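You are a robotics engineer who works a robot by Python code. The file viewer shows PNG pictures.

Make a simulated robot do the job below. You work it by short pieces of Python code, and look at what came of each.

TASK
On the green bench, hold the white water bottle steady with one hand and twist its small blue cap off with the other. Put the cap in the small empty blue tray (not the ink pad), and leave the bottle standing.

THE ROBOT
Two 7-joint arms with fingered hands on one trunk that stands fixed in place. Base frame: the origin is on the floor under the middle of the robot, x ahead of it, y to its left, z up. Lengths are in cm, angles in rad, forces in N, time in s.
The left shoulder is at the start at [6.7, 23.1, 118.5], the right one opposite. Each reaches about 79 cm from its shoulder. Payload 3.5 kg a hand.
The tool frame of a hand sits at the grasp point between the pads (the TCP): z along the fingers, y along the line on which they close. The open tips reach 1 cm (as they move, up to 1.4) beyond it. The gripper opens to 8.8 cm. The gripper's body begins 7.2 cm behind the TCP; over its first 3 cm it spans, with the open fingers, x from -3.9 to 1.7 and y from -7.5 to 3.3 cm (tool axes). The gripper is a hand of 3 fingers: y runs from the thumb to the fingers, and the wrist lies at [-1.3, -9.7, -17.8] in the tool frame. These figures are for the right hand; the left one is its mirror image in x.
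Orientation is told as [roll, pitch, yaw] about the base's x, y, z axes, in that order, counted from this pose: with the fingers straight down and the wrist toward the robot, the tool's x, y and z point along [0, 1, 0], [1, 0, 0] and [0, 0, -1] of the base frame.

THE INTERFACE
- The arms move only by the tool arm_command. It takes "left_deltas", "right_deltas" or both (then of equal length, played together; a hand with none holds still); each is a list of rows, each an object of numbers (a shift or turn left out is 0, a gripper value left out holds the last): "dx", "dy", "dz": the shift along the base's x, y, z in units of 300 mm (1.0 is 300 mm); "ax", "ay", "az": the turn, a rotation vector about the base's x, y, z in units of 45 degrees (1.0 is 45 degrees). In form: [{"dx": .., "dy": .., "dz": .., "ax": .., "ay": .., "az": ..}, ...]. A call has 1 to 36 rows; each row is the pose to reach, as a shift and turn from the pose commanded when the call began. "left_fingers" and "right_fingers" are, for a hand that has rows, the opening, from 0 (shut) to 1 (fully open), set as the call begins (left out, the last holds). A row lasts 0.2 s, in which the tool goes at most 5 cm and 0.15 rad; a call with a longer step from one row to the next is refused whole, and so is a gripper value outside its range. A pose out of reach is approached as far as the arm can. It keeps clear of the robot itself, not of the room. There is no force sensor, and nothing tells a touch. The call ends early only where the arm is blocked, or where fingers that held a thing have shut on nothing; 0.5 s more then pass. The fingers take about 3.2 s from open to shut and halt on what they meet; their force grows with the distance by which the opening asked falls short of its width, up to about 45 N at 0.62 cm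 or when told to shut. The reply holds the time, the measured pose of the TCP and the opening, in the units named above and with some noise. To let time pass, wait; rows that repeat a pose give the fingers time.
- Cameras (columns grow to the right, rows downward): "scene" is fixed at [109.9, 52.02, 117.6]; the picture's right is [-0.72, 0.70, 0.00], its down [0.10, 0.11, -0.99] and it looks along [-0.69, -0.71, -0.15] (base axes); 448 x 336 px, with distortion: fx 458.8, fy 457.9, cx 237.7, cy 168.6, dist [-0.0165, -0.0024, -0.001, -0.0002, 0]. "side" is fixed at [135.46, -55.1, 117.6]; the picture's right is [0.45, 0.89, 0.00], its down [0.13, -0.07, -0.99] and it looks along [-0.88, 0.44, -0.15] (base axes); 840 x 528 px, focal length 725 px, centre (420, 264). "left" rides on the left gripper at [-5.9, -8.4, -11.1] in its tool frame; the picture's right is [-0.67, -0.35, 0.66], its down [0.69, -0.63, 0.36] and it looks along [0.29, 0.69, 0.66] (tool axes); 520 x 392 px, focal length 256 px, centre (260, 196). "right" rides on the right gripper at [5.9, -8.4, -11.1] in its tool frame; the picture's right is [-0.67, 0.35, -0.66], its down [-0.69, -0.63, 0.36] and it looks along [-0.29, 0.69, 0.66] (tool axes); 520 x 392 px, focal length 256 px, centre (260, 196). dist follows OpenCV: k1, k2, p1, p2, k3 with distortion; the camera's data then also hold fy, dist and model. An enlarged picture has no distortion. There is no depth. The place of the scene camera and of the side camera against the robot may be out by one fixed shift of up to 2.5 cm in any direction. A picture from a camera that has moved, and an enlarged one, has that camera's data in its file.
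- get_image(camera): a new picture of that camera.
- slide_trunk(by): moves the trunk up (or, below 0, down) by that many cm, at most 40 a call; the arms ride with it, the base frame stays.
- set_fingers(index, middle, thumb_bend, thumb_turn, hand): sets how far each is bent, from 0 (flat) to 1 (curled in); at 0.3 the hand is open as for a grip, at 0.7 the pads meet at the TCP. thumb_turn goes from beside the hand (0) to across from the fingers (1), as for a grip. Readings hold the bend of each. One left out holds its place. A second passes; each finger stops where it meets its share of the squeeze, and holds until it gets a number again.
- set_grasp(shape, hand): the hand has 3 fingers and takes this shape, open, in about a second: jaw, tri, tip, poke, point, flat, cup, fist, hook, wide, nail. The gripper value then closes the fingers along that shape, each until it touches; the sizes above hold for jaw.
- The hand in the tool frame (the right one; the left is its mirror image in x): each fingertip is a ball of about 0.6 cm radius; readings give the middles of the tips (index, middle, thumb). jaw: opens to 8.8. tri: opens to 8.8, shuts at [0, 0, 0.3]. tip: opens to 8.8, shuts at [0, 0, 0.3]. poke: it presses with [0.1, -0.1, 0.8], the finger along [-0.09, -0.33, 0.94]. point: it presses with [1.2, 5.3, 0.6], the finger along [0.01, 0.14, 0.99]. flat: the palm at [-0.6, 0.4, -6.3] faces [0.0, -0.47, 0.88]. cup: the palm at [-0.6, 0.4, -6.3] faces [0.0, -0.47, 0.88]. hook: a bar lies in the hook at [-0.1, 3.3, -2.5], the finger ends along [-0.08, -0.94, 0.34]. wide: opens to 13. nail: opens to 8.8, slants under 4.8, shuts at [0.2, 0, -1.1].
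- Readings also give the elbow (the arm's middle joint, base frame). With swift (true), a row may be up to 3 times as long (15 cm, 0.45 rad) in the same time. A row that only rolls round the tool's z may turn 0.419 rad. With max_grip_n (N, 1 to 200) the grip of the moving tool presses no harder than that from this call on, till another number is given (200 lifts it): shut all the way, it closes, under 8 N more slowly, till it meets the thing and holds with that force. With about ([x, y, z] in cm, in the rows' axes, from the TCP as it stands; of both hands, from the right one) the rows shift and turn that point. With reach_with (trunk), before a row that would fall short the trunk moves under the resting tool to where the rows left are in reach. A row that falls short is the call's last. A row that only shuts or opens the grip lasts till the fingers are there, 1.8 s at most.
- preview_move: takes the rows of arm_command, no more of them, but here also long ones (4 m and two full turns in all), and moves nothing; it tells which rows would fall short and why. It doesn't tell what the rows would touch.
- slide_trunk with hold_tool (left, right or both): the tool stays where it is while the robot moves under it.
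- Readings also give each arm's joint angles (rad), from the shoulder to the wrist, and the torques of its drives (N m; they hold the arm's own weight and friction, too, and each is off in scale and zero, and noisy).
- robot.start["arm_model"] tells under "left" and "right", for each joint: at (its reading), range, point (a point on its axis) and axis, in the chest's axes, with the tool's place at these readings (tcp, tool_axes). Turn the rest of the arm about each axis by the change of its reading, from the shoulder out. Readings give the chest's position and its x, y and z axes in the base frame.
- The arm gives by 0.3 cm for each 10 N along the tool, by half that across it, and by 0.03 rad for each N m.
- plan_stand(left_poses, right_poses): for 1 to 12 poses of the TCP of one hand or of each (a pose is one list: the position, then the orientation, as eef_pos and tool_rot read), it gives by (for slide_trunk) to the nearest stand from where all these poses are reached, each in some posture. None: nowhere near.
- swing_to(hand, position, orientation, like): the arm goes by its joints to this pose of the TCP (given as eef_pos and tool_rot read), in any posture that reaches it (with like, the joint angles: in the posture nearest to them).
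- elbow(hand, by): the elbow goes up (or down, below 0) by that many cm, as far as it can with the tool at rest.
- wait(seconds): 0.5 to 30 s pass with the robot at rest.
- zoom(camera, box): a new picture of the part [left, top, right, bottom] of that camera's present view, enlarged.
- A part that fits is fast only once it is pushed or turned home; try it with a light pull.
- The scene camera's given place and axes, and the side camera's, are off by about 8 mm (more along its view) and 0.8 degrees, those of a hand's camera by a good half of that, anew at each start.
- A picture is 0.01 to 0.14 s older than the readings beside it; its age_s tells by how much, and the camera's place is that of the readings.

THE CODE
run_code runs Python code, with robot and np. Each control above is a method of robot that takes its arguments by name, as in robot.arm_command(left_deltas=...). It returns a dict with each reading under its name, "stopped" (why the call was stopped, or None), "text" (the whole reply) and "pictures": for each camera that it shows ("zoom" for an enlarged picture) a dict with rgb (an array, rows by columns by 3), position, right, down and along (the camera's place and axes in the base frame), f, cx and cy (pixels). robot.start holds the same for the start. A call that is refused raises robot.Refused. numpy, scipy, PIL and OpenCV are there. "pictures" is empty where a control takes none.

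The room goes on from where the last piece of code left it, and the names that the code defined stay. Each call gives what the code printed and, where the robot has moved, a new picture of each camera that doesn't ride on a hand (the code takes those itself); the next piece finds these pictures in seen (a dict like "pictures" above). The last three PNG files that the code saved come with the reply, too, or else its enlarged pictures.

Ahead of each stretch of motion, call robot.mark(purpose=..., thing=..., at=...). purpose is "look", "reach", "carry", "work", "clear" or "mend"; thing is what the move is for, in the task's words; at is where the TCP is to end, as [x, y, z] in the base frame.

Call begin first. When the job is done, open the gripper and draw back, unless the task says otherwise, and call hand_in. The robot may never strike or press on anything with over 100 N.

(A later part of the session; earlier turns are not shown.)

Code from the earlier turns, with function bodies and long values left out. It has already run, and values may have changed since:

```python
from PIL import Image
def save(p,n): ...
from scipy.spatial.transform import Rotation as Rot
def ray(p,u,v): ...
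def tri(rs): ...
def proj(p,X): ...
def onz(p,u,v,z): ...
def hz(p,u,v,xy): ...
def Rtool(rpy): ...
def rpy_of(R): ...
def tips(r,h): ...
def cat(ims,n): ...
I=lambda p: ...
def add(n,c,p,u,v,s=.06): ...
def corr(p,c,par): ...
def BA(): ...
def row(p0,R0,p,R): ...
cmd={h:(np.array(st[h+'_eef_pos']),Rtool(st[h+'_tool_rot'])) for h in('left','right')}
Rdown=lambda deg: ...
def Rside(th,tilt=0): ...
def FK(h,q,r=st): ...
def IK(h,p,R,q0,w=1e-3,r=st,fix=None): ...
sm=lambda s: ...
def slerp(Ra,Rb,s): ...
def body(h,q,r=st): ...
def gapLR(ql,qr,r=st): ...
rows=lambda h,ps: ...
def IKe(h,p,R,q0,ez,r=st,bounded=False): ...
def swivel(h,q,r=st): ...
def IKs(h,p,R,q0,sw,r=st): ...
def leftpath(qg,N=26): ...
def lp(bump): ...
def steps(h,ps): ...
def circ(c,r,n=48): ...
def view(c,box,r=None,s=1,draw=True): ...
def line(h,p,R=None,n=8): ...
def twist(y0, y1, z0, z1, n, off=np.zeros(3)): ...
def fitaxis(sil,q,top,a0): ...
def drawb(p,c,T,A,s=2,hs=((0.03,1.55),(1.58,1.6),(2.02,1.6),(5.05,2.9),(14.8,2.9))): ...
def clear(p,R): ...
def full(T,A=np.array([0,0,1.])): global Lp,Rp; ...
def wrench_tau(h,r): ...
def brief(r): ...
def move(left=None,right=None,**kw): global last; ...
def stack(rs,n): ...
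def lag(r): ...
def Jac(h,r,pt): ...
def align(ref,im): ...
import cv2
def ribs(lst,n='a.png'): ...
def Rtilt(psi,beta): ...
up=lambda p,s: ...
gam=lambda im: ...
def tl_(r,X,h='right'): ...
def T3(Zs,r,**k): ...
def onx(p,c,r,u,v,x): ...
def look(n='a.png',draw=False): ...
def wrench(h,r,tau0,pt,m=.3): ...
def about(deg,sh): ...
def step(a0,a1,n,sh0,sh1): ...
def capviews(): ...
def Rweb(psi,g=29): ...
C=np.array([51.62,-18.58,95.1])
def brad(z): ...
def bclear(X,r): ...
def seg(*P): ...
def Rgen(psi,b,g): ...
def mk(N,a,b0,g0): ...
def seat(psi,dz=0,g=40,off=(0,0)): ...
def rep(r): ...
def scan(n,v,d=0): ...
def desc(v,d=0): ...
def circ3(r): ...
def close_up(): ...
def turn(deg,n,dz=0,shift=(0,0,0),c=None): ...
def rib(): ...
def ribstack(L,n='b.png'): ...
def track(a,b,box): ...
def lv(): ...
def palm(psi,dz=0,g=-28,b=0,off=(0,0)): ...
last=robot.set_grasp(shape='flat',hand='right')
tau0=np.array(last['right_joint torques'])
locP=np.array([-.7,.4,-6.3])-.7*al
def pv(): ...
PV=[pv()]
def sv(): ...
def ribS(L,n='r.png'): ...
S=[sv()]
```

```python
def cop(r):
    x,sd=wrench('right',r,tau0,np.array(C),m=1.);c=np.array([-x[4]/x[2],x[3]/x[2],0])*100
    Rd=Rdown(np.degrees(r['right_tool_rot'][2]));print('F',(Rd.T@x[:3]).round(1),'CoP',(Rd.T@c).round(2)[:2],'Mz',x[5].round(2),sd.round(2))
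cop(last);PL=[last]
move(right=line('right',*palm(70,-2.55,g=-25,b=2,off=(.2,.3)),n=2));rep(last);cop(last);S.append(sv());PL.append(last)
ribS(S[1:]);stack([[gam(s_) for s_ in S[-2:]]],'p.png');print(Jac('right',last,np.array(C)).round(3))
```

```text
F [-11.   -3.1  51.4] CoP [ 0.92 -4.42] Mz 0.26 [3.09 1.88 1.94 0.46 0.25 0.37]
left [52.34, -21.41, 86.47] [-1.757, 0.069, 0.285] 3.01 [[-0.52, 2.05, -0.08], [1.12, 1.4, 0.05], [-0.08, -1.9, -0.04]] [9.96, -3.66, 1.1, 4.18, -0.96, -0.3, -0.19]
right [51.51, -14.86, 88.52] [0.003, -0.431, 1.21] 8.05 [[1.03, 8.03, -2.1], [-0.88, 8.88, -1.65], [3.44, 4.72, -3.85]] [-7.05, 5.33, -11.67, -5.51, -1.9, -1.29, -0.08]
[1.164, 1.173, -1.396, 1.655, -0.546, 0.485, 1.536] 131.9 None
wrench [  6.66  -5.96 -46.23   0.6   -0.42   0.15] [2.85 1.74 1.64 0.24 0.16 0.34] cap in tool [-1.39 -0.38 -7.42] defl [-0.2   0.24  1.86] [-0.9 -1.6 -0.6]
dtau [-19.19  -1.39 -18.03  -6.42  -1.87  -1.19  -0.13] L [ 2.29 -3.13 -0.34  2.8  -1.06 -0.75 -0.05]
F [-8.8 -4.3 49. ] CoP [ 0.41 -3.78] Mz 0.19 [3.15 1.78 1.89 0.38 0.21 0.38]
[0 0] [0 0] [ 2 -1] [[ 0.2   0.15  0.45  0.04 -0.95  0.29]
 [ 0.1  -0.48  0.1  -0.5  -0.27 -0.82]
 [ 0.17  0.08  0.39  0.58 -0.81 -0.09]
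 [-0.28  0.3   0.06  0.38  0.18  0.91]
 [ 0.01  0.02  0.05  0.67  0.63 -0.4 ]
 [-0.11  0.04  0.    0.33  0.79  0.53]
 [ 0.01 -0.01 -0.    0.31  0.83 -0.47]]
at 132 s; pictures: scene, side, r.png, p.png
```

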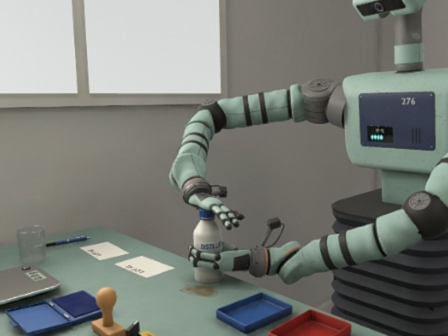

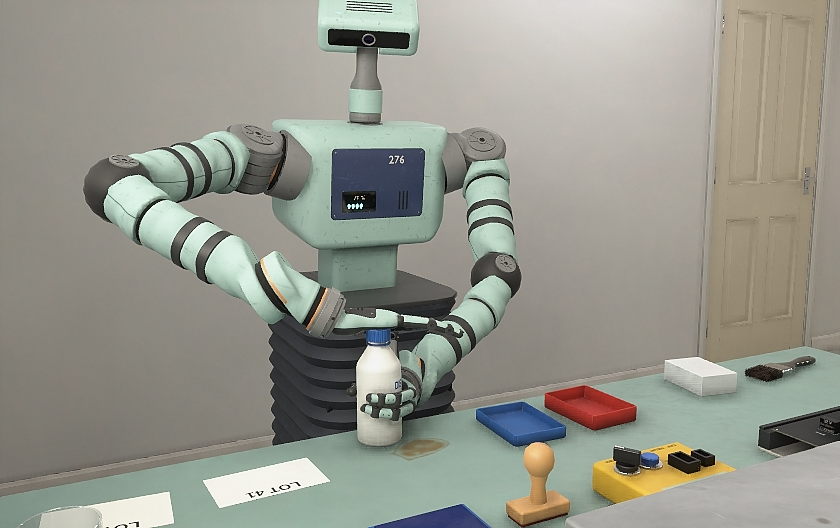

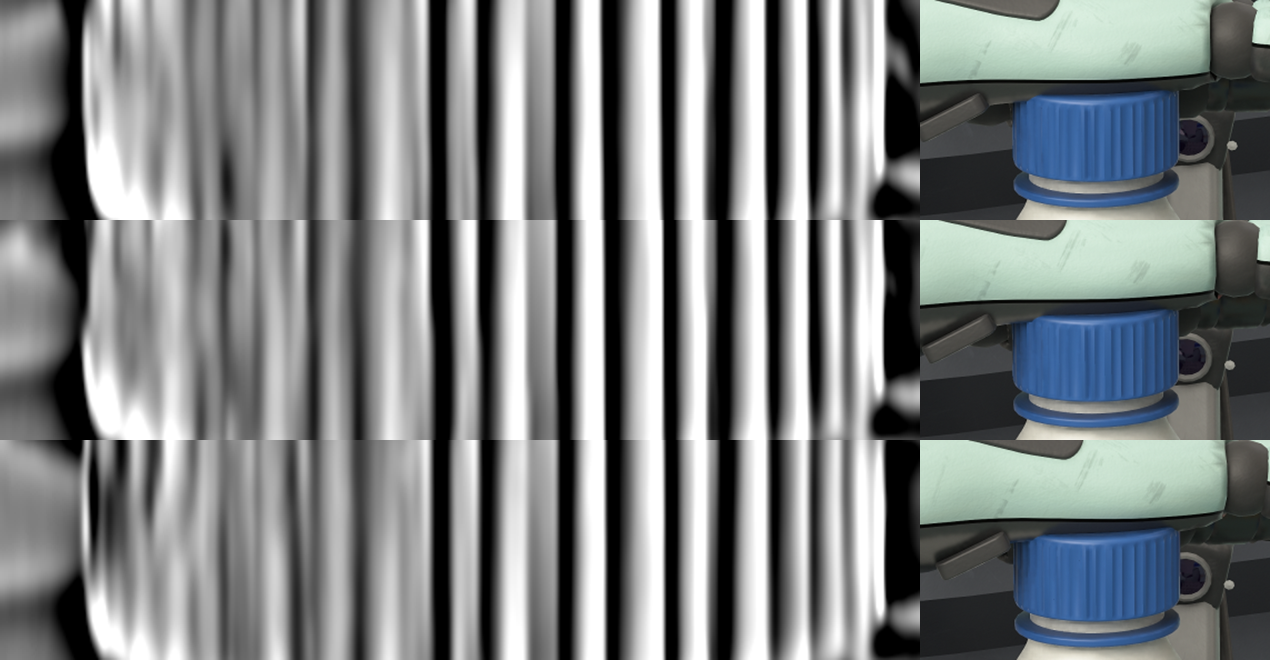

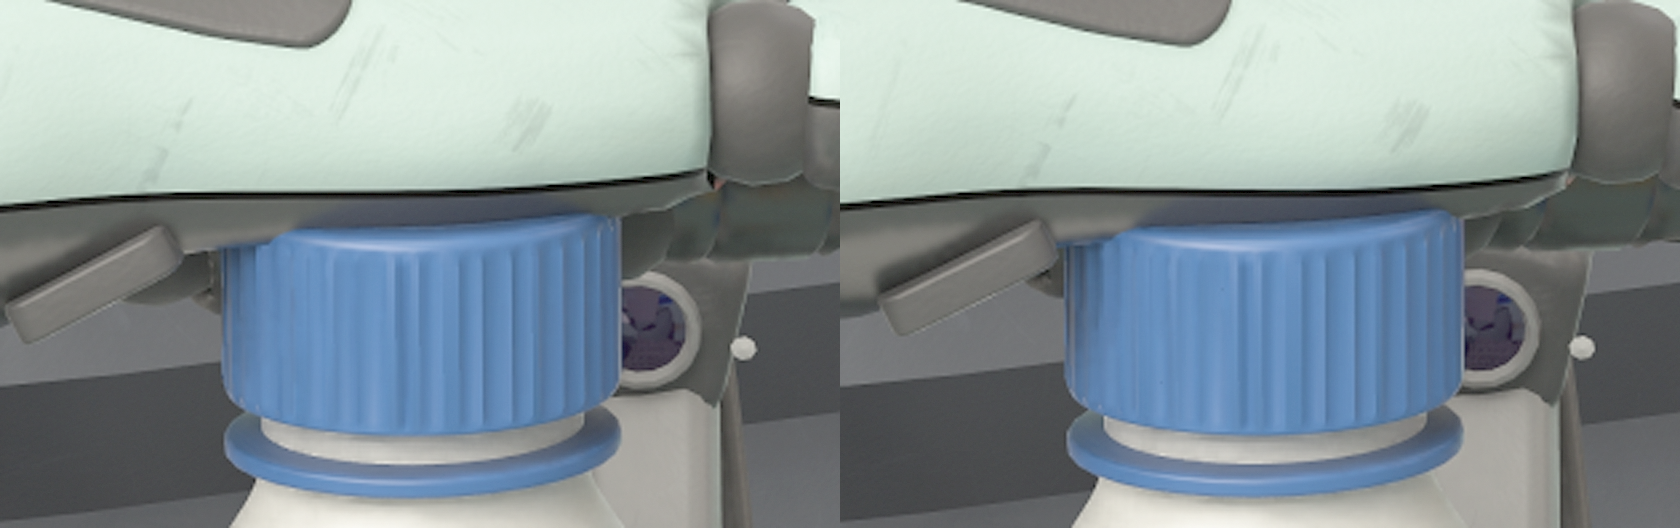

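```python
p0,R0=cmd['right'];R1=Rweb(-42,2);p1=np.array([C[0],C[1]-.05,94.72])
q0=p0+R0@locP;q1=p1+R1@locP
n=17;ps=[(p0+[0,0,1.],R0),(p0+[0,0,2.4],R0)]
w=np.ones(n);w[[0,-1]]=.3;w[[1,-2]]=.7;ss=np.cumsum(w)/w.sum()
for i,s in enumerate(ss):
    R=Rdown(70-112*s)@Rot.from_rotvec([0,np.radians(2*(1-s)),0]).as_matrix()@Rot.from_rotvec([np.radians(-25+27*s),0,0]).as_matrix()
    q=q0+(q1-q0)*s;u=1-(1-(i+1)/n)**2.2;q[2]=q0[2]+2.4+(q1[2]-q0[2]-2.4)*u;ps.append((q-R@locP,R))
print(steps('right',ps));pv_=robot.preview_move(right_deltas=rows('right',ps))['text'];print(pv_);assert pv_.startswith('every')
robot.mark(purpose='mend',thing='small blue cap',at=p1.round(1).tolist())
move(right=ps)
last=robot.set_grasp(shape='tri',hand='right');brief(last);print(tl_(last,C));look(draw=True)
```

```text
(np.float64(1.4000000000000057), 0.1339595025537411)
every row is in reach
right fingertips at the last pose, as now bent (base frame): [[58.3, -23.3, 96.7], [57.6, -25.2, 96.3], [57.4, -19.2, 98.6]]
left [52.43, -21.51, 86.39] [-1.752, 0.064, 0.285] 3.05 [[-0.51, 1.92, 0.0], [1.01, 1.38, -0.03], [-0.22, -1.78, -0.19]] [8.31, -0.81, 1.8, 2.04, 0.16, 0.33, -0.06]
right [51.5, -18.54, 94.88] [0.001, 0.041, -0.732] 8.05 [[1.03, 8.03, -2.1], [-0.88, 8.88, -1.65], [3.44, 4.72, -3.85]] [15.01, 2.69, 4.28, -2.28, -0.22, -0.3, 0.01]
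[2.124, 0.857, -2.168, 1.918, 1.698, -1.363, 2.632] 135.9 None
left [52.43, -21.51, 86.39] [-1.752, 0.064, 0.285] 3.05 [[-0.51, 1.92, 0.0], [1.01, 1.38, -0.03], [-0.22, -1.78, -0.19]] [8.57, -1.16, 1.93, 1.61, 0.16, 0.33, -0.02]
right [51.5, -18.52, 94.84] [-0.003, 0.038, -0.731] 8.2 [[0.68, 5.04, 0.14], [-0.64, 5.12, 0.27], [0.72, -4.25, 0.27]] [14.8, 3.58, 4.39, -2.27, -0.19, -0.25, -0.02]
[2.124, 0.857, -2.168, 1.918, 1.696, -1.361, 2.632] 136.8 None
[ 0.03  0.12 -0.26]
at 138 s; pictures: scene, side, a.png
```

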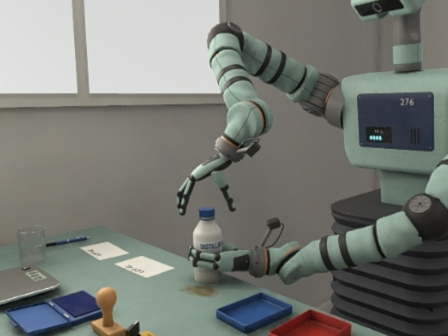

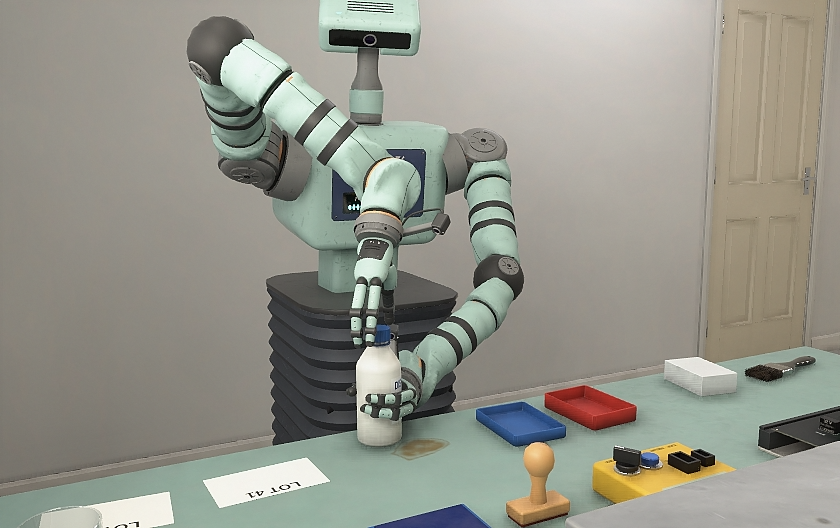

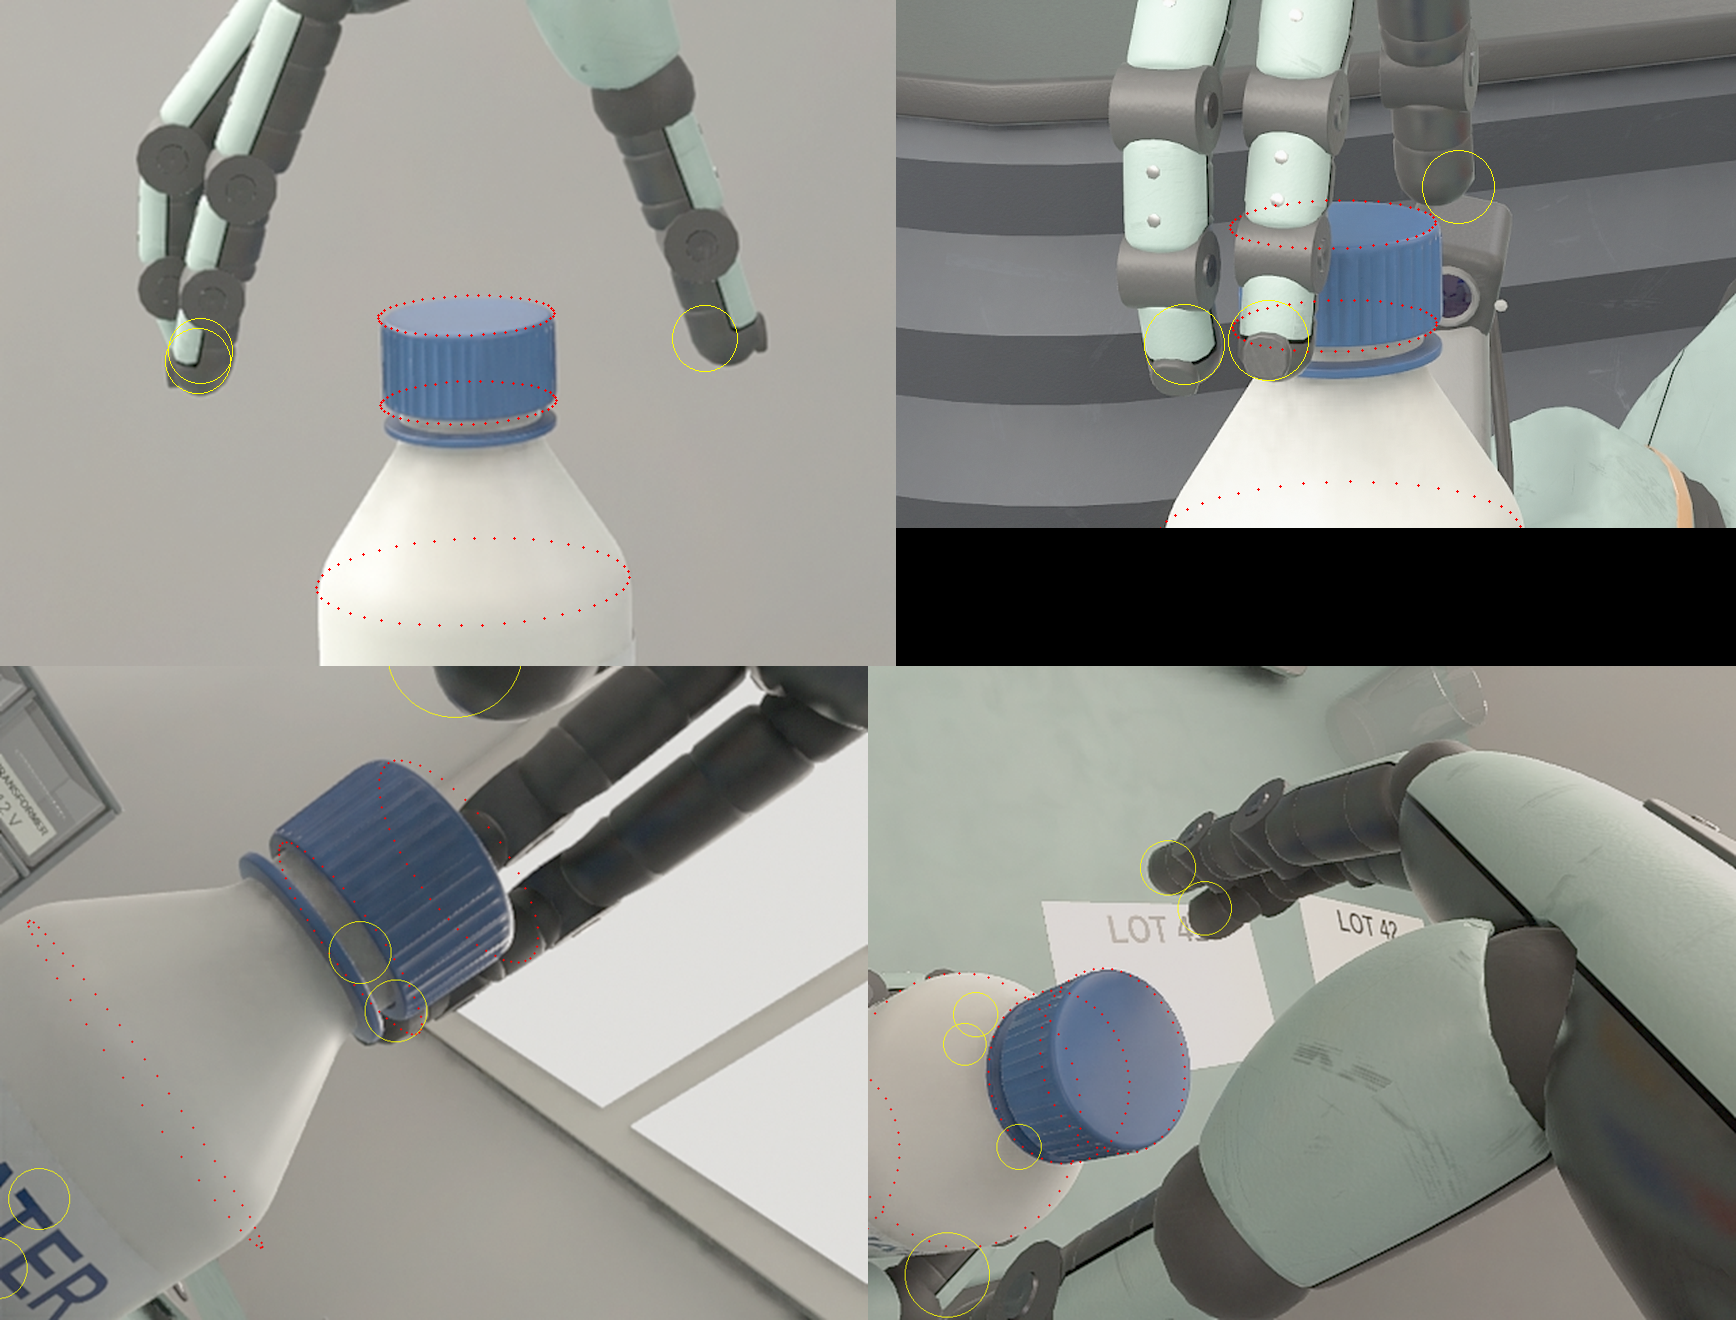

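```python
tau0=np.array(last['right_joint torques']);tau0L=np.array(last['left_joint torques'])
robot.mark(purpose='work',thing='small blue cap',at=p1.round(1).tolist())
move(right=[cmd['right']]*5,right_fingers=0,max_grip_n=12);rep(last);print(circ3(last))
LV=[lv()];CU=[close_up()]
if abs(circ3(last)[1]-2)<.15:
    move(right=turn(16,3,shift=(-.3,0,0)));rep(last);print(circ3(last));LV.append(lv());CU.append(close_up())
    move(right=turn(7,1));rep(last);print(circ3(last));LV.append(lv());CU.append(close_up())
ribs(LV,'b.png');stack(CU,'a.png')
```

```text
left [52.43, -21.51, 86.39] [-1.752, 0.064, 0.285] 3.05 [[-0.51, 1.92, 0.0], [1.01, 1.38, -0.03], [-0.27, -1.76, -0.1]] [8.47, -1.04, 1.79, 1.71, 0.22, 0.36, -0.04]
right [51.64, -18.63, 94.94] [-0.002, 0.038, -0.73] 2.68 [[0.66, 1.98, 0.29], [-0.72, 1.8, 0.27], [0.06, -1.88, 0.18]] [15.1, 3.24, 4.34, -2.55, -0.25, -0.33, 0.02]
[2.122, 0.855, -2.168, 1.918, 1.695, -1.363, 2.634] 141.0 None
wrench [ 0.49  0.03  0.19 -0.06  0.   -0.06] [1.54 1.29 1.73 0.26 0.24 0.15] cap in tool [ 0.02 -0.05 -0.16] defl [0.02 0.   0.22] [0.  0.2 0.2]
dtau [ 0.3  -0.34 -0.05 -0.28 -0.06 -0.08  0.04] L [-0.1   0.12 -0.14  0.1   0.06  0.03 -0.02]
(array([0.21, 0.07]), 1.96)
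left [52.43, -21.5, 86.38] [-1.748, 0.064, 0.289] 3.05 [[-0.51, 1.92, 0.0], [1.01, 1.38, -0.03], [-0.27, -1.76, -0.1]] [8.62, -1.26, 1.68, 1.23, 0.22, 0.57, 0.0]
right [51.43, -18.83, 94.88] [-0.002, 0.032, -0.457] 2.48 [[0.66, 1.98, 0.29], [-0.67, 1.72, 0.32], [0.12, -1.78, 0.26]] [15.25, 3.36, 4.85, -1.31, -0.24, -0.13, -0.19]
[2.084, 0.963, -2.133, 1.997, 1.491, -1.26, 2.407] 142.1 None
wrench [-1.95  0.64  1.18  0.03 -0.11  0.23] [1.61 1.36 1.82 0.26 0.24 0.15] cap in tool [ 0.31  0.05 -0.22] defl [-0.07  0.07  0.16] [-0.2 -0.1 -0.2]
dtau [ 0.45 -0.22  0.46  0.96 -0.05  0.12 -0.17] L [ 0.05 -0.1  -0.25 -0.38  0.06  0.24  0.02]
(array([0.34, 0.11]), 1.9)
left [52.45, -21.48, 86.38] [-1.748, 0.065, 0.291] 3.05 [[-0.51, 1.92, 0.0], [1.01, 1.38, -0.03], [-0.27, -1.76, -0.1]] [8.53, -1.66, 1.46, 1.27, 0.2, 0.66, -0.07]
right [51.45, -18.83, 94.81] [-0.002, 0.031, -0.34] 2.43 [[0.64, 1.96, 0.35], [-0.81, 1.6, 0.24], [0.33, -1.84, 0.17]] [13.25, 2.43, 4.82, -1.38, -0.34, 0.19, -0.26]
[2.061, 1.009, -2.117, 2.018, 1.412, -1.203, 2.29] 142.9 None
wrench [ 0.8   2.37 -3.51 -0.02 -0.07  0.35] [1.65 1.39 1.86 0.25 0.24 0.15] cap in tool [ 0.29  0.07 -0.29] defl [-0.09  0.08  0.09] [-0.2 -0.2 -0.5]
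dtau [-1.55 -1.15  0.43  0.89 -0.15  0.44 -0.24] L [-0.04 -0.5  -0.47 -0.34  0.04  0.33 -0.05]
(array([0.34, 0.07]), 1.91)
[ 0.02 -0.  ]
[ 0.06 -0.44]
[-0.9  -1.98]
at 143 s; pictures: scene, side, b.png, a.png
```

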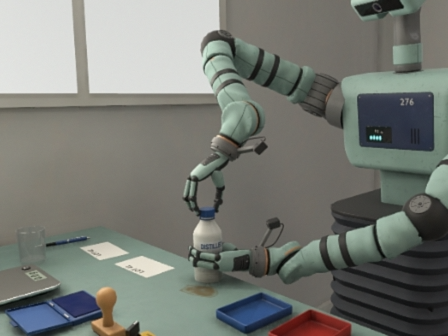

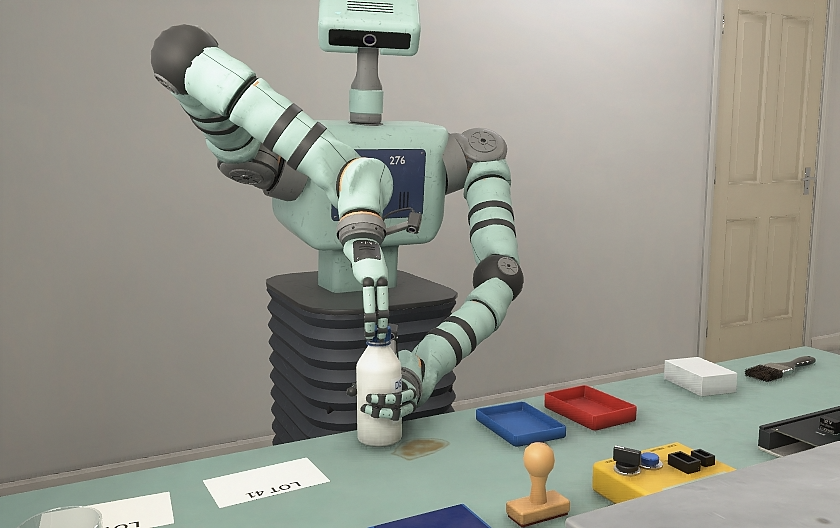

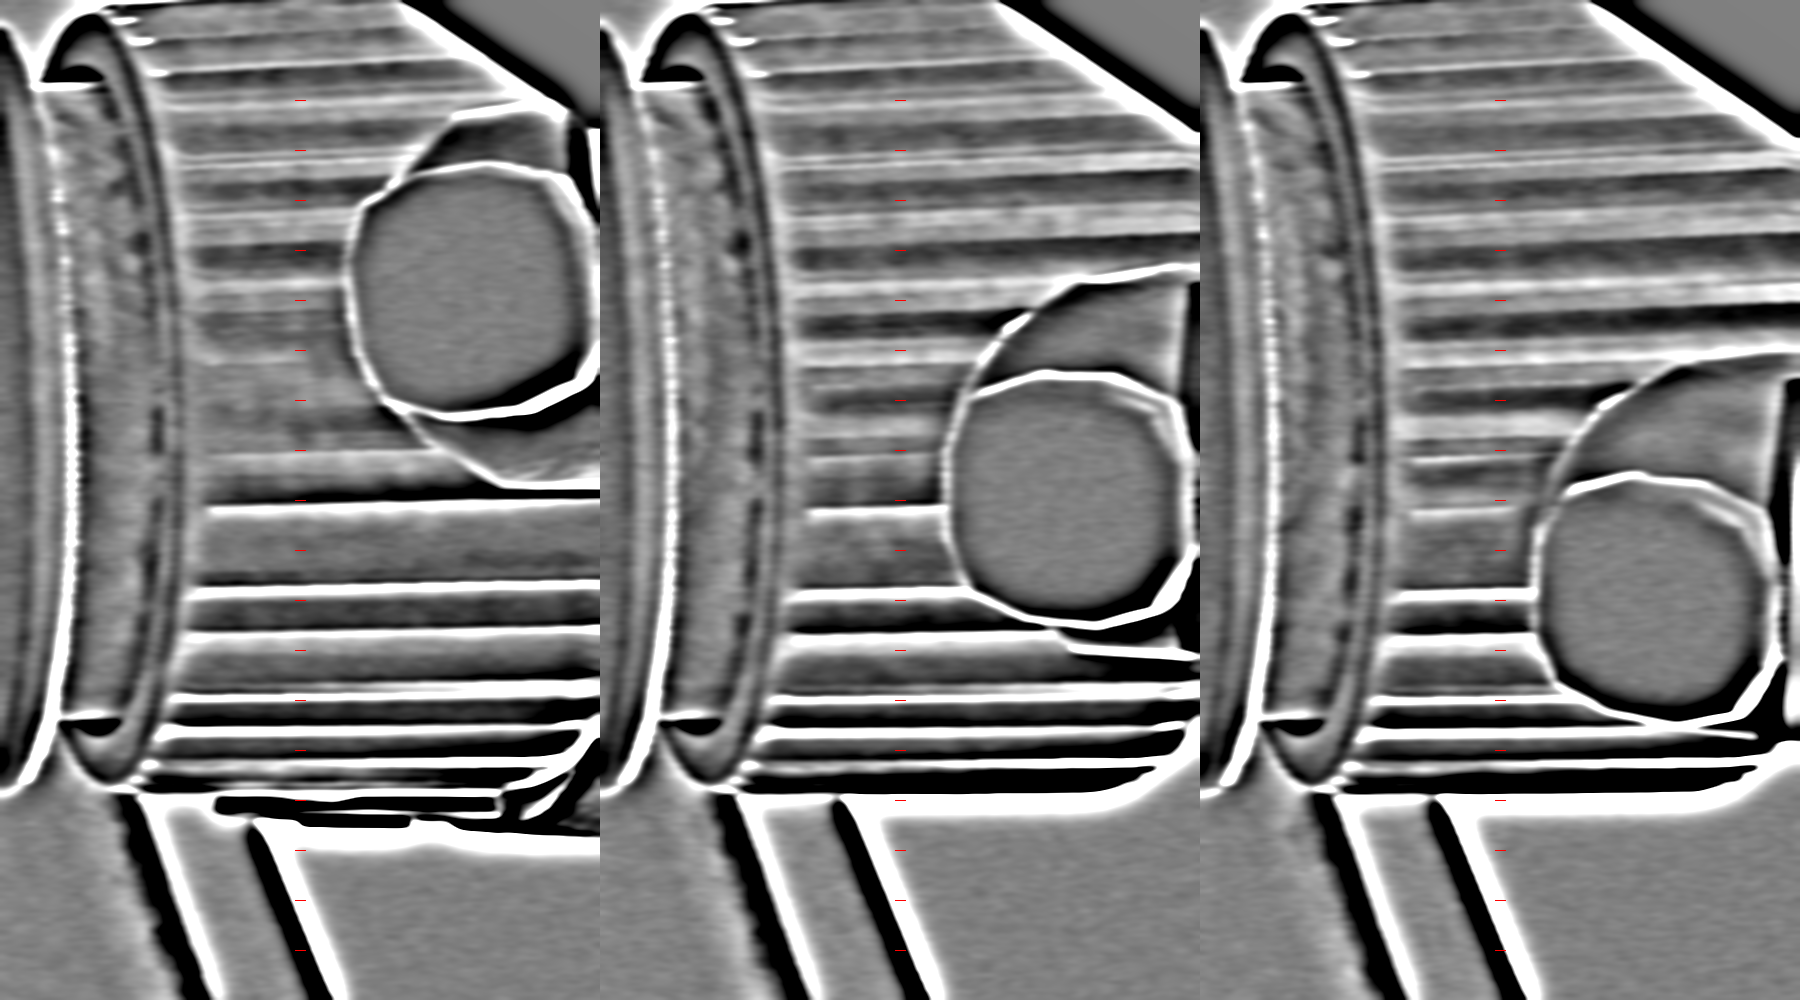

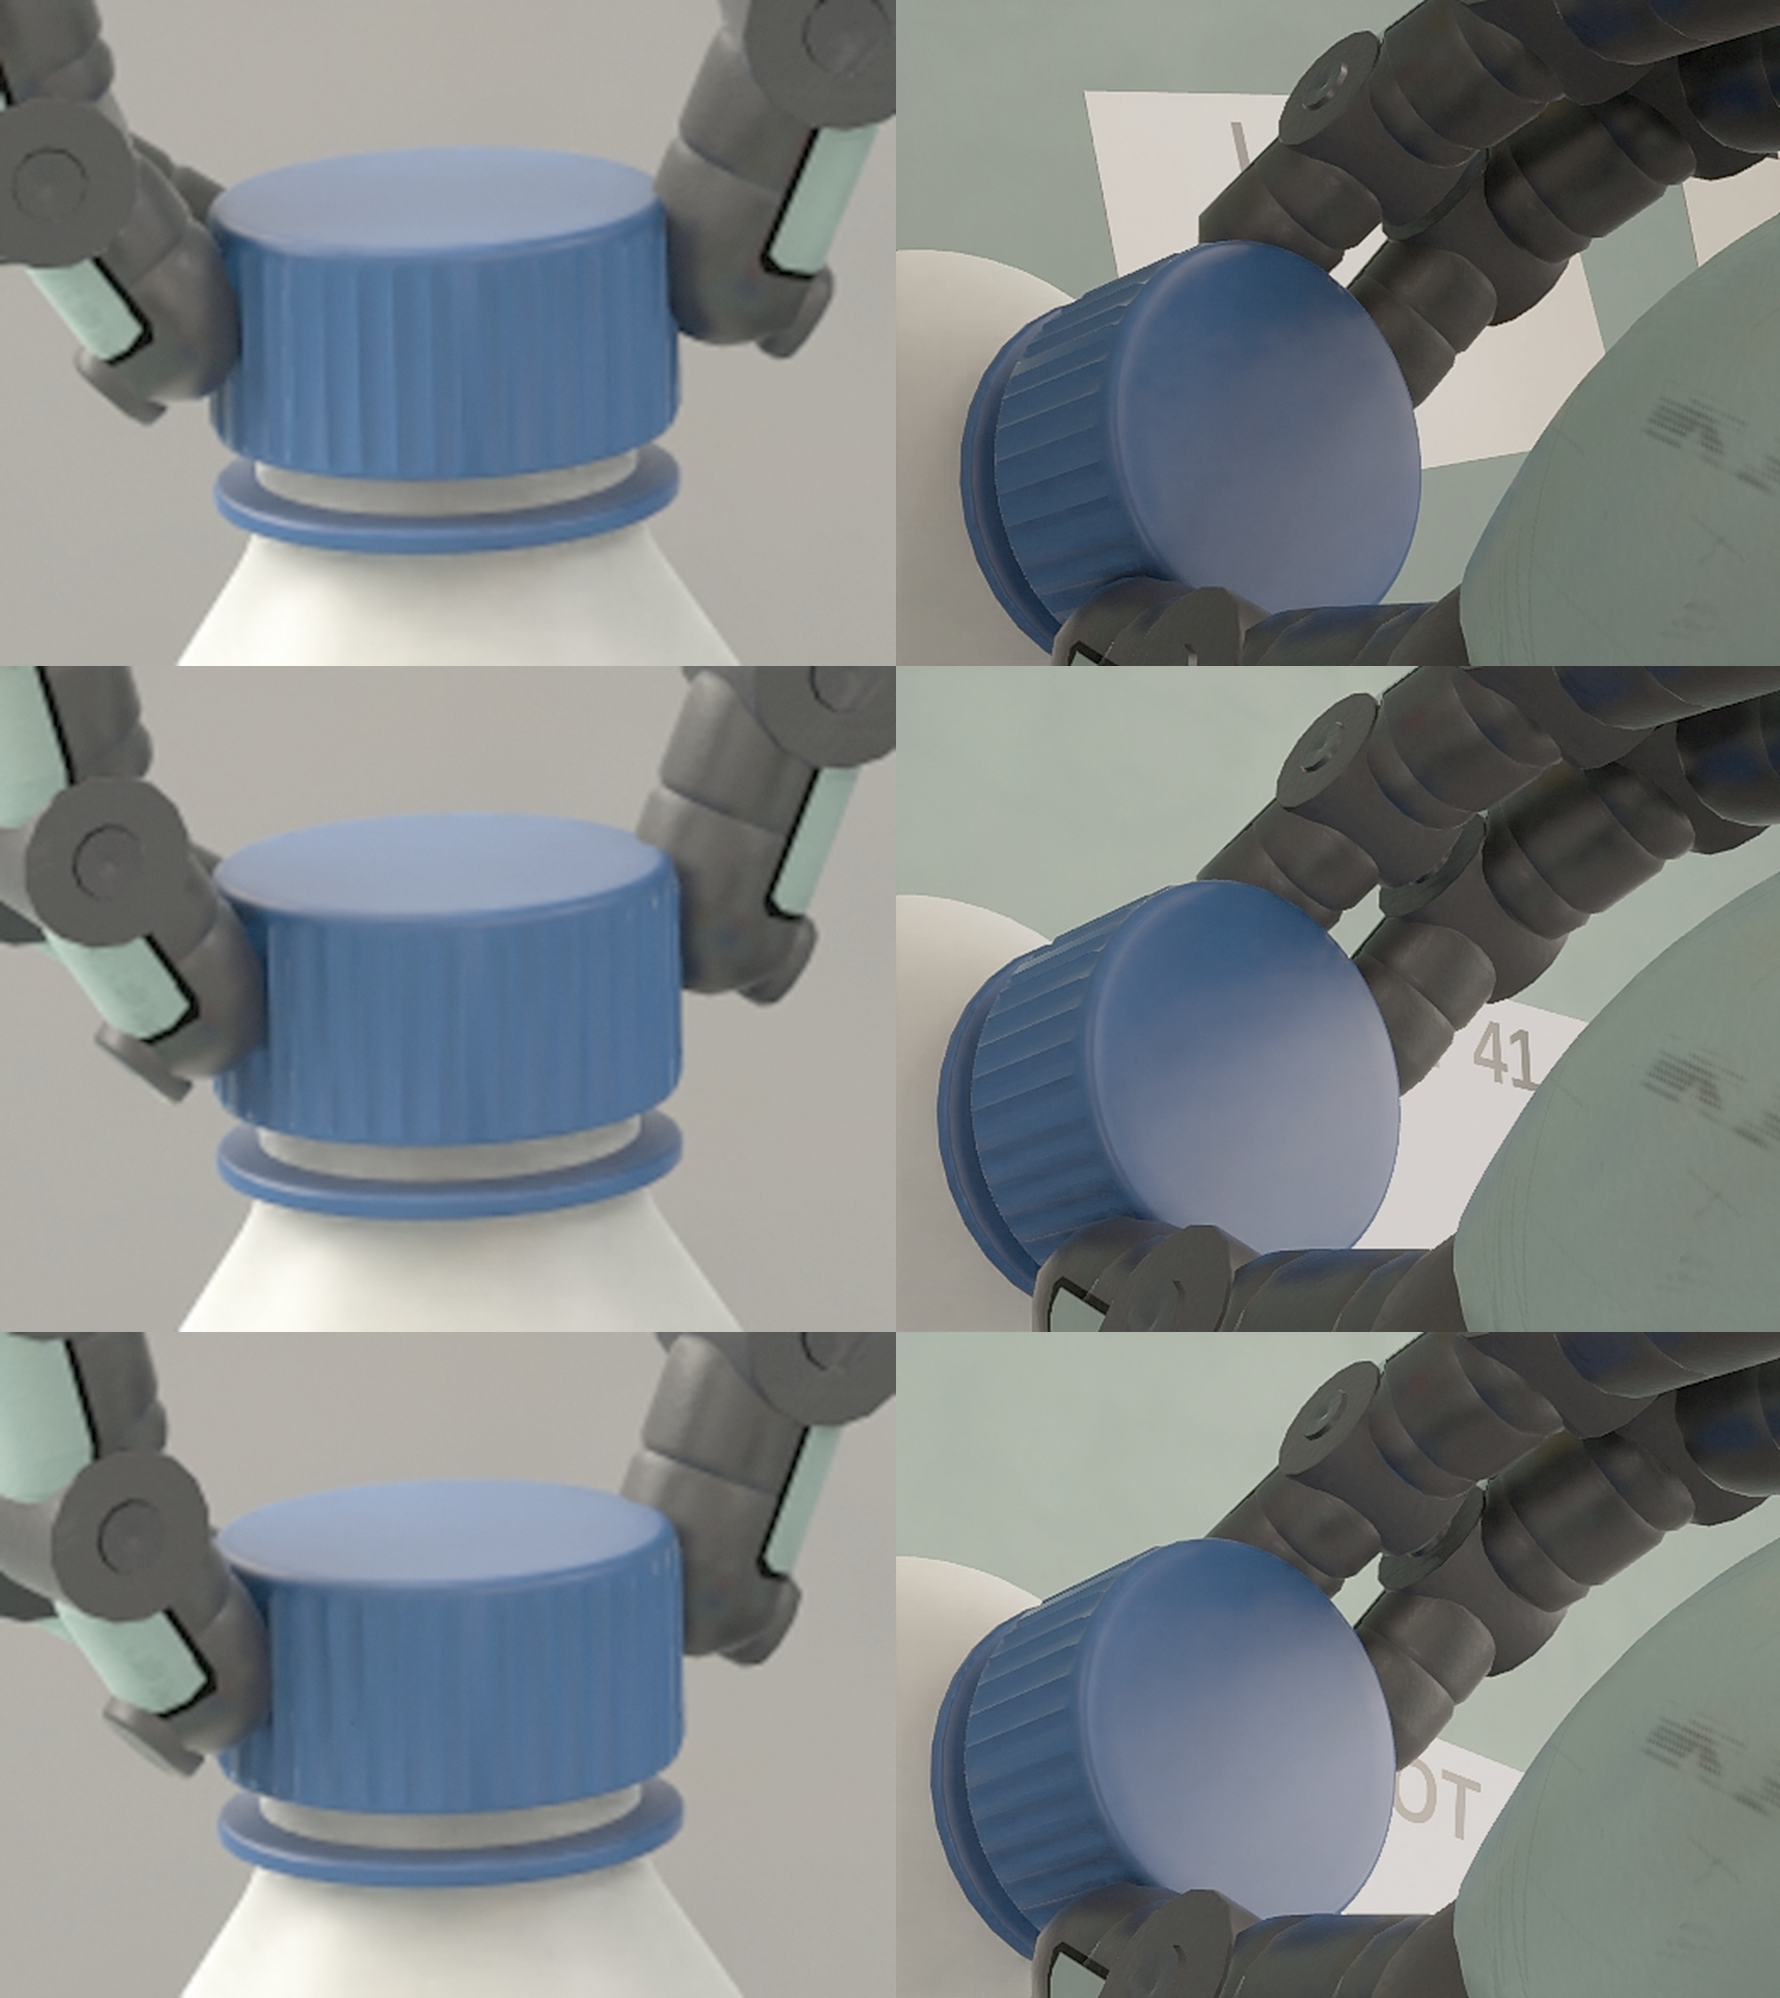

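```python
LV=LV[-1:];CU=CU[-1:]
for i in range(2):
    move(right=turn(12,2,shift=(.12,0,0)));rep(last);print(circ3(last));LV.append(lv());CU.append(close_up())
    if abs(circ3(last)[0][0])>.6:break
ribs(LV,'b.png');stack([[c_.resize((660,495)) for c_ in cu] for cu in CU],'a.png')
```

```text
left [52.35, -21.25, 86.53] [-1.754, 0.067, 0.292] 3.05 [[-0.57, 1.87, 0.1], [1.01, 1.38, -0.03], [-0.27, -1.76, -0.1]] [7.94, -2.77, 0.62, 1.83, 0.16, 1.38, -0.31]
right [51.44, -18.8, 94.83] [-0.005, 0.031, -0.127] 2.23 [[0.75, 1.96, 0.33], [-0.72, 1.33, 0.22], [-0.43, -1.29, 0.09]] [13.76, 0.08, 7.27, 0.44, 0.01, 1.59, -0.01]
[2.026, 1.082, -2.089, 2.039, 1.302, -1.075, 2.053] 143.8 None
wrench [-0.81  9.86 -3.21  0.01 -0.01  0.25] [1.72 1.44 1.92 0.25 0.24 0.15] cap in tool [ 0.24  0.14 -0.28] defl [-0.19 -0.    0.11] [-0.3 -0.2 -0.3]
dtau [-1.04 -3.5   2.88  2.71  0.2   1.84  0.01] L [-0.63 -1.61 -1.31  0.22  0.    1.05 -0.29]
(array([0.65, 0.16]), 1.81)
[ 0.01 -0.  ]
[ -7.97 -14.34]
at 144 s; pictures: scene, side, b.png, a.png
```

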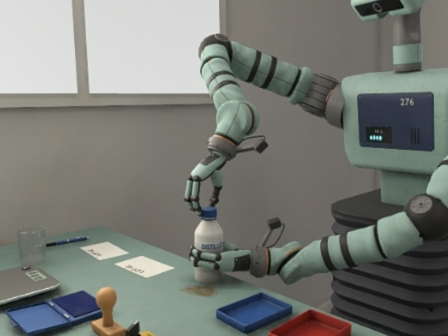

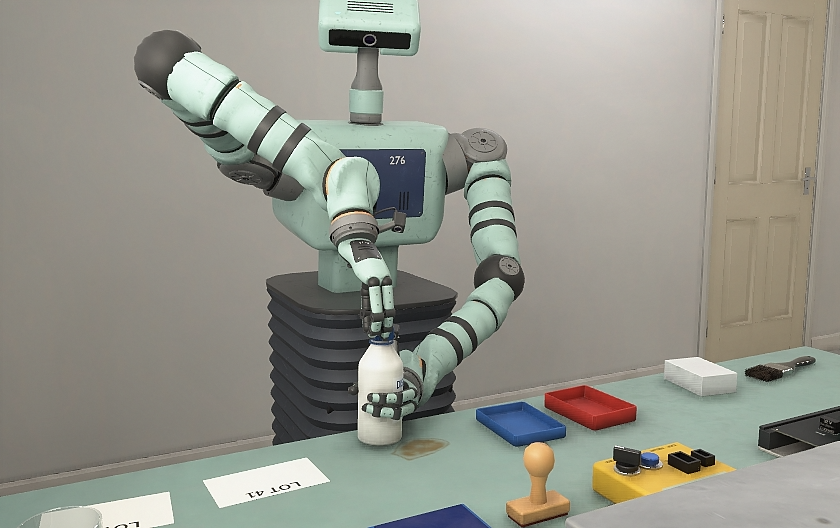

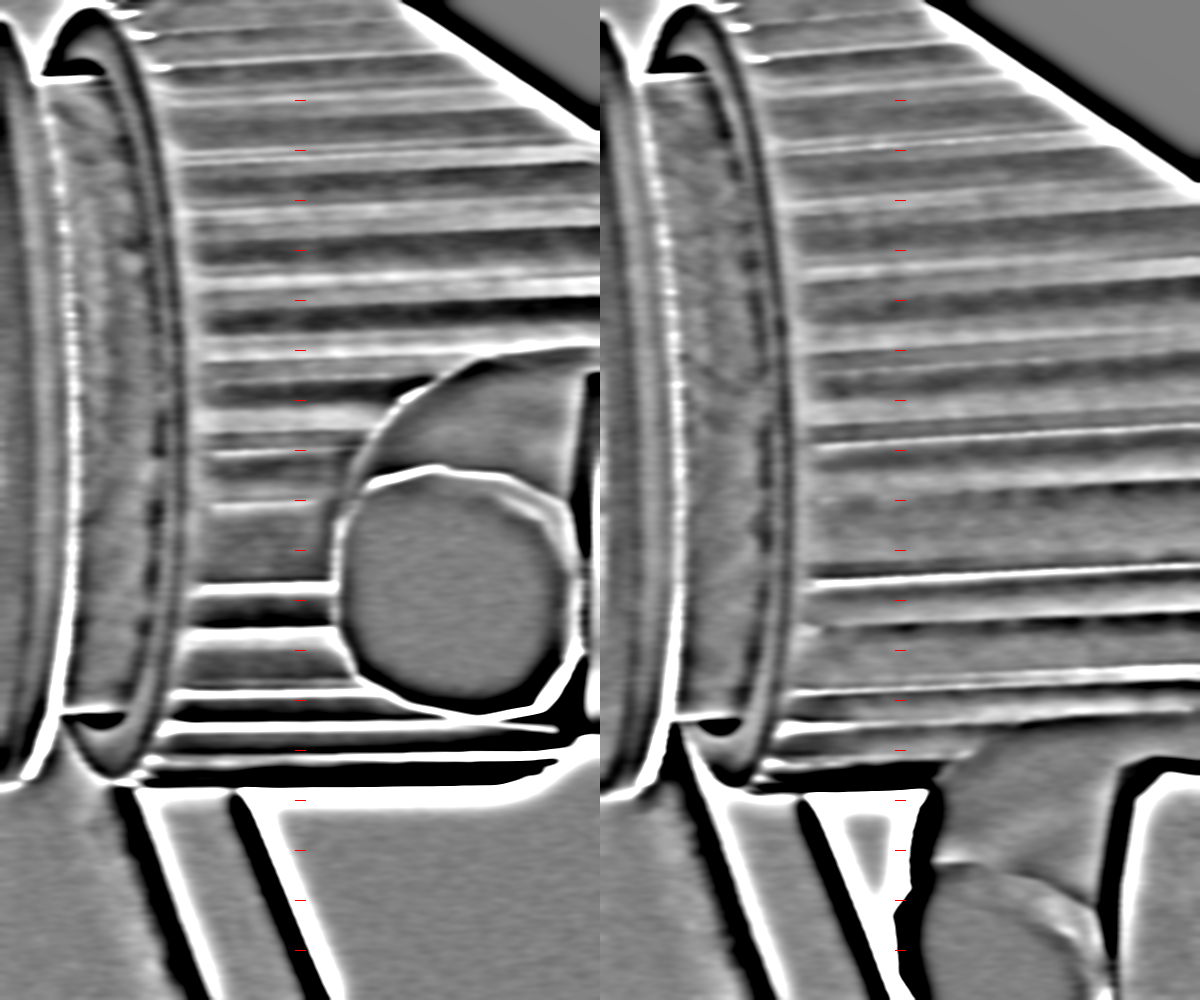

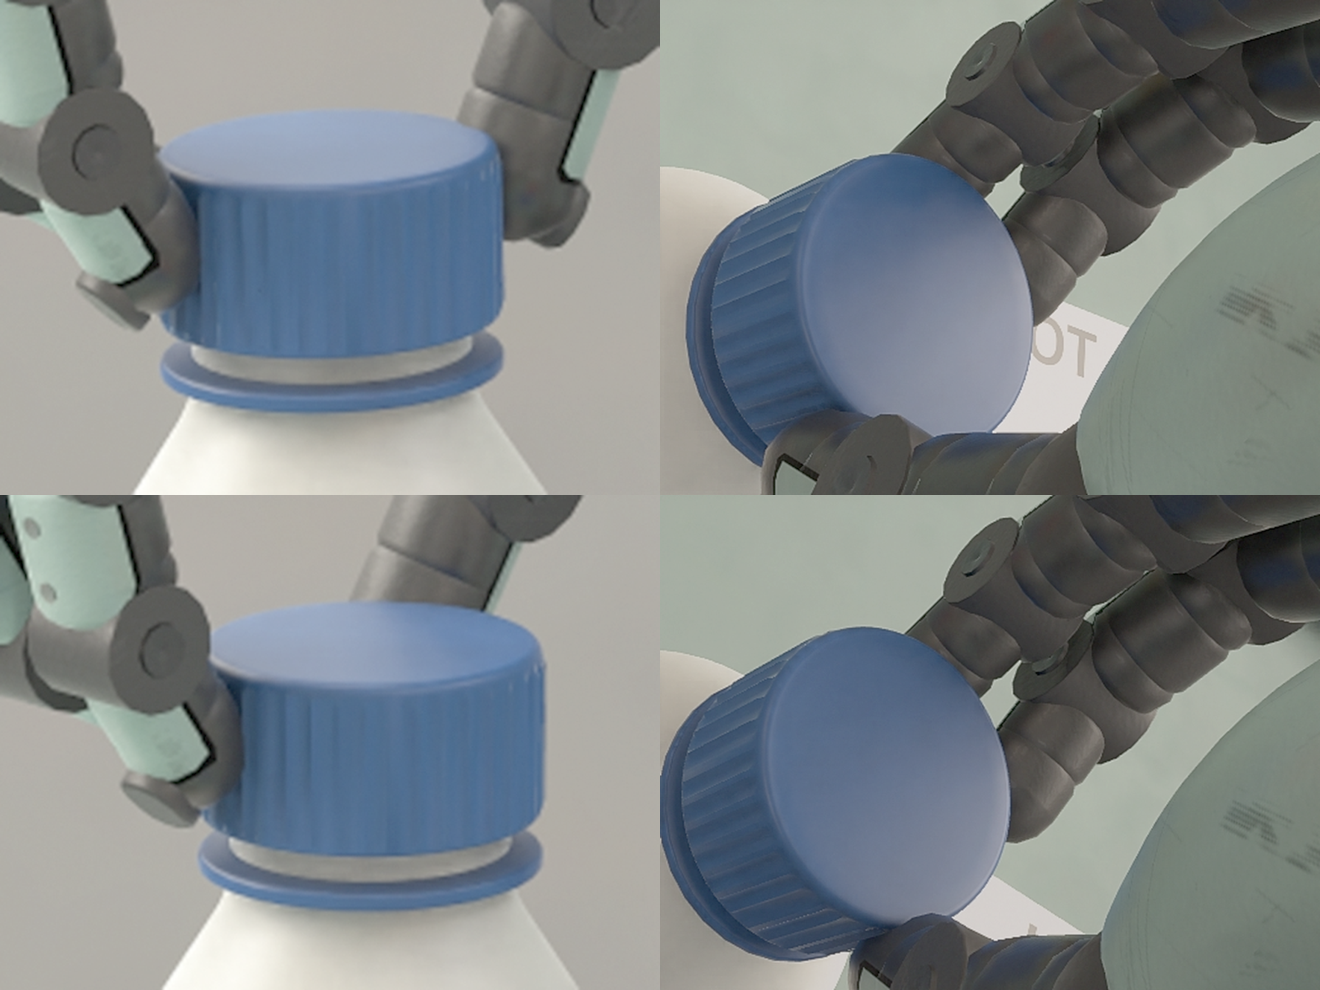

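```python
robot.mark(purpose='mend',thing='small blue cap',at=[51,-14,96])
move(right=[(cmd['right'][0]+[0,0,.4],cmd['right'][1])],right_fingers=.8);print(last['right_fingertips'])
if last['right_fingertips'][2][1]>-3: move(right=line('right',cmd['right'][0]+[0,0,1.2],n=2))
last=robot.set_grasp(shape='hook',hand='right');brief(last);print(last['right_bend'])
look(draw=True)
```

```text
left [52.33, -21.35, 86.56] [-1.753, 0.066, 0.288] 3.05 [[-0.57, 1.87, 0.1], [1.01, 1.38, -0.03], [-0.27, -1.76, -0.1]] [8.87, -2.63, 0.95, 1.36, 0.1, 0.93, -0.17]
right [51.4, -18.77, 95.13] [-0.006, 0.034, -0.124] 2.49 [[0.68, 2.29, 0.46], [-0.8, 1.56, 0.21], [-0.6, -1.64, 0.11]] [15.34, 1.81, 6.83, -0.72, -0.14, 0.71, 0.06]
[2.032, 1.086, -2.087, 2.04, 1.312, -1.073, 2.04] 144.5 None
[[0.68, 2.29, 0.46], [-0.8, 1.56, 0.21], [-0.6, -1.64, 0.11]]
left [52.37, -21.45, 86.4] [-1.75, 0.066, 0.288] 3.05 [[-0.45, 1.93, 0.06], [1.01, 1.38, -0.03], [-0.17, -1.83, -0.05]] [9.04, -1.38, 1.89, 1.35, 0.24, 0.43, -0.08]
right [51.44, -18.73, 96.58] [-0.002, 0.033, -0.126] 7.07 [[0.76, 4.01, 0.26], [-0.79, 4.23, 0.27], [-0.08, -4.23, 0.38]] [13.92, 2.24, 5.15, -1.9, -0.15, -0.1, -0.06]
[2.059, 1.1, -2.082, 2.046, 1.353, -1.08, 2.016] 145.4 None
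left [52.37, -21.46, 86.4] [-1.75, 0.066, 0.288] 3.05 [[-0.45, 1.93, 0.06], [1.01, 1.38, -0.03], [-0.17, -1.83, -0.05]] [8.66, -1.01, 1.8, 1.43, 0.21, 0.41, -0.07]
right [51.44, -18.74, 96.57] [-0.003, 0.033, -0.126] 4.0 [[0.72, 2.85, -1.35], [-0.9, 3.17, -0.85], [4.08, 4.24, -3.55]] [13.7, 2.1, 5.04, -1.72, -0.23, -0.07, -0.01]
[2.059, 1.1, -2.082, 2.046, 1.353, -1.08, 2.016] 147.0 None
[0.58, 0.51, 0.76, 0.17]
at 147 s; pictures: scene, side, a.png
```

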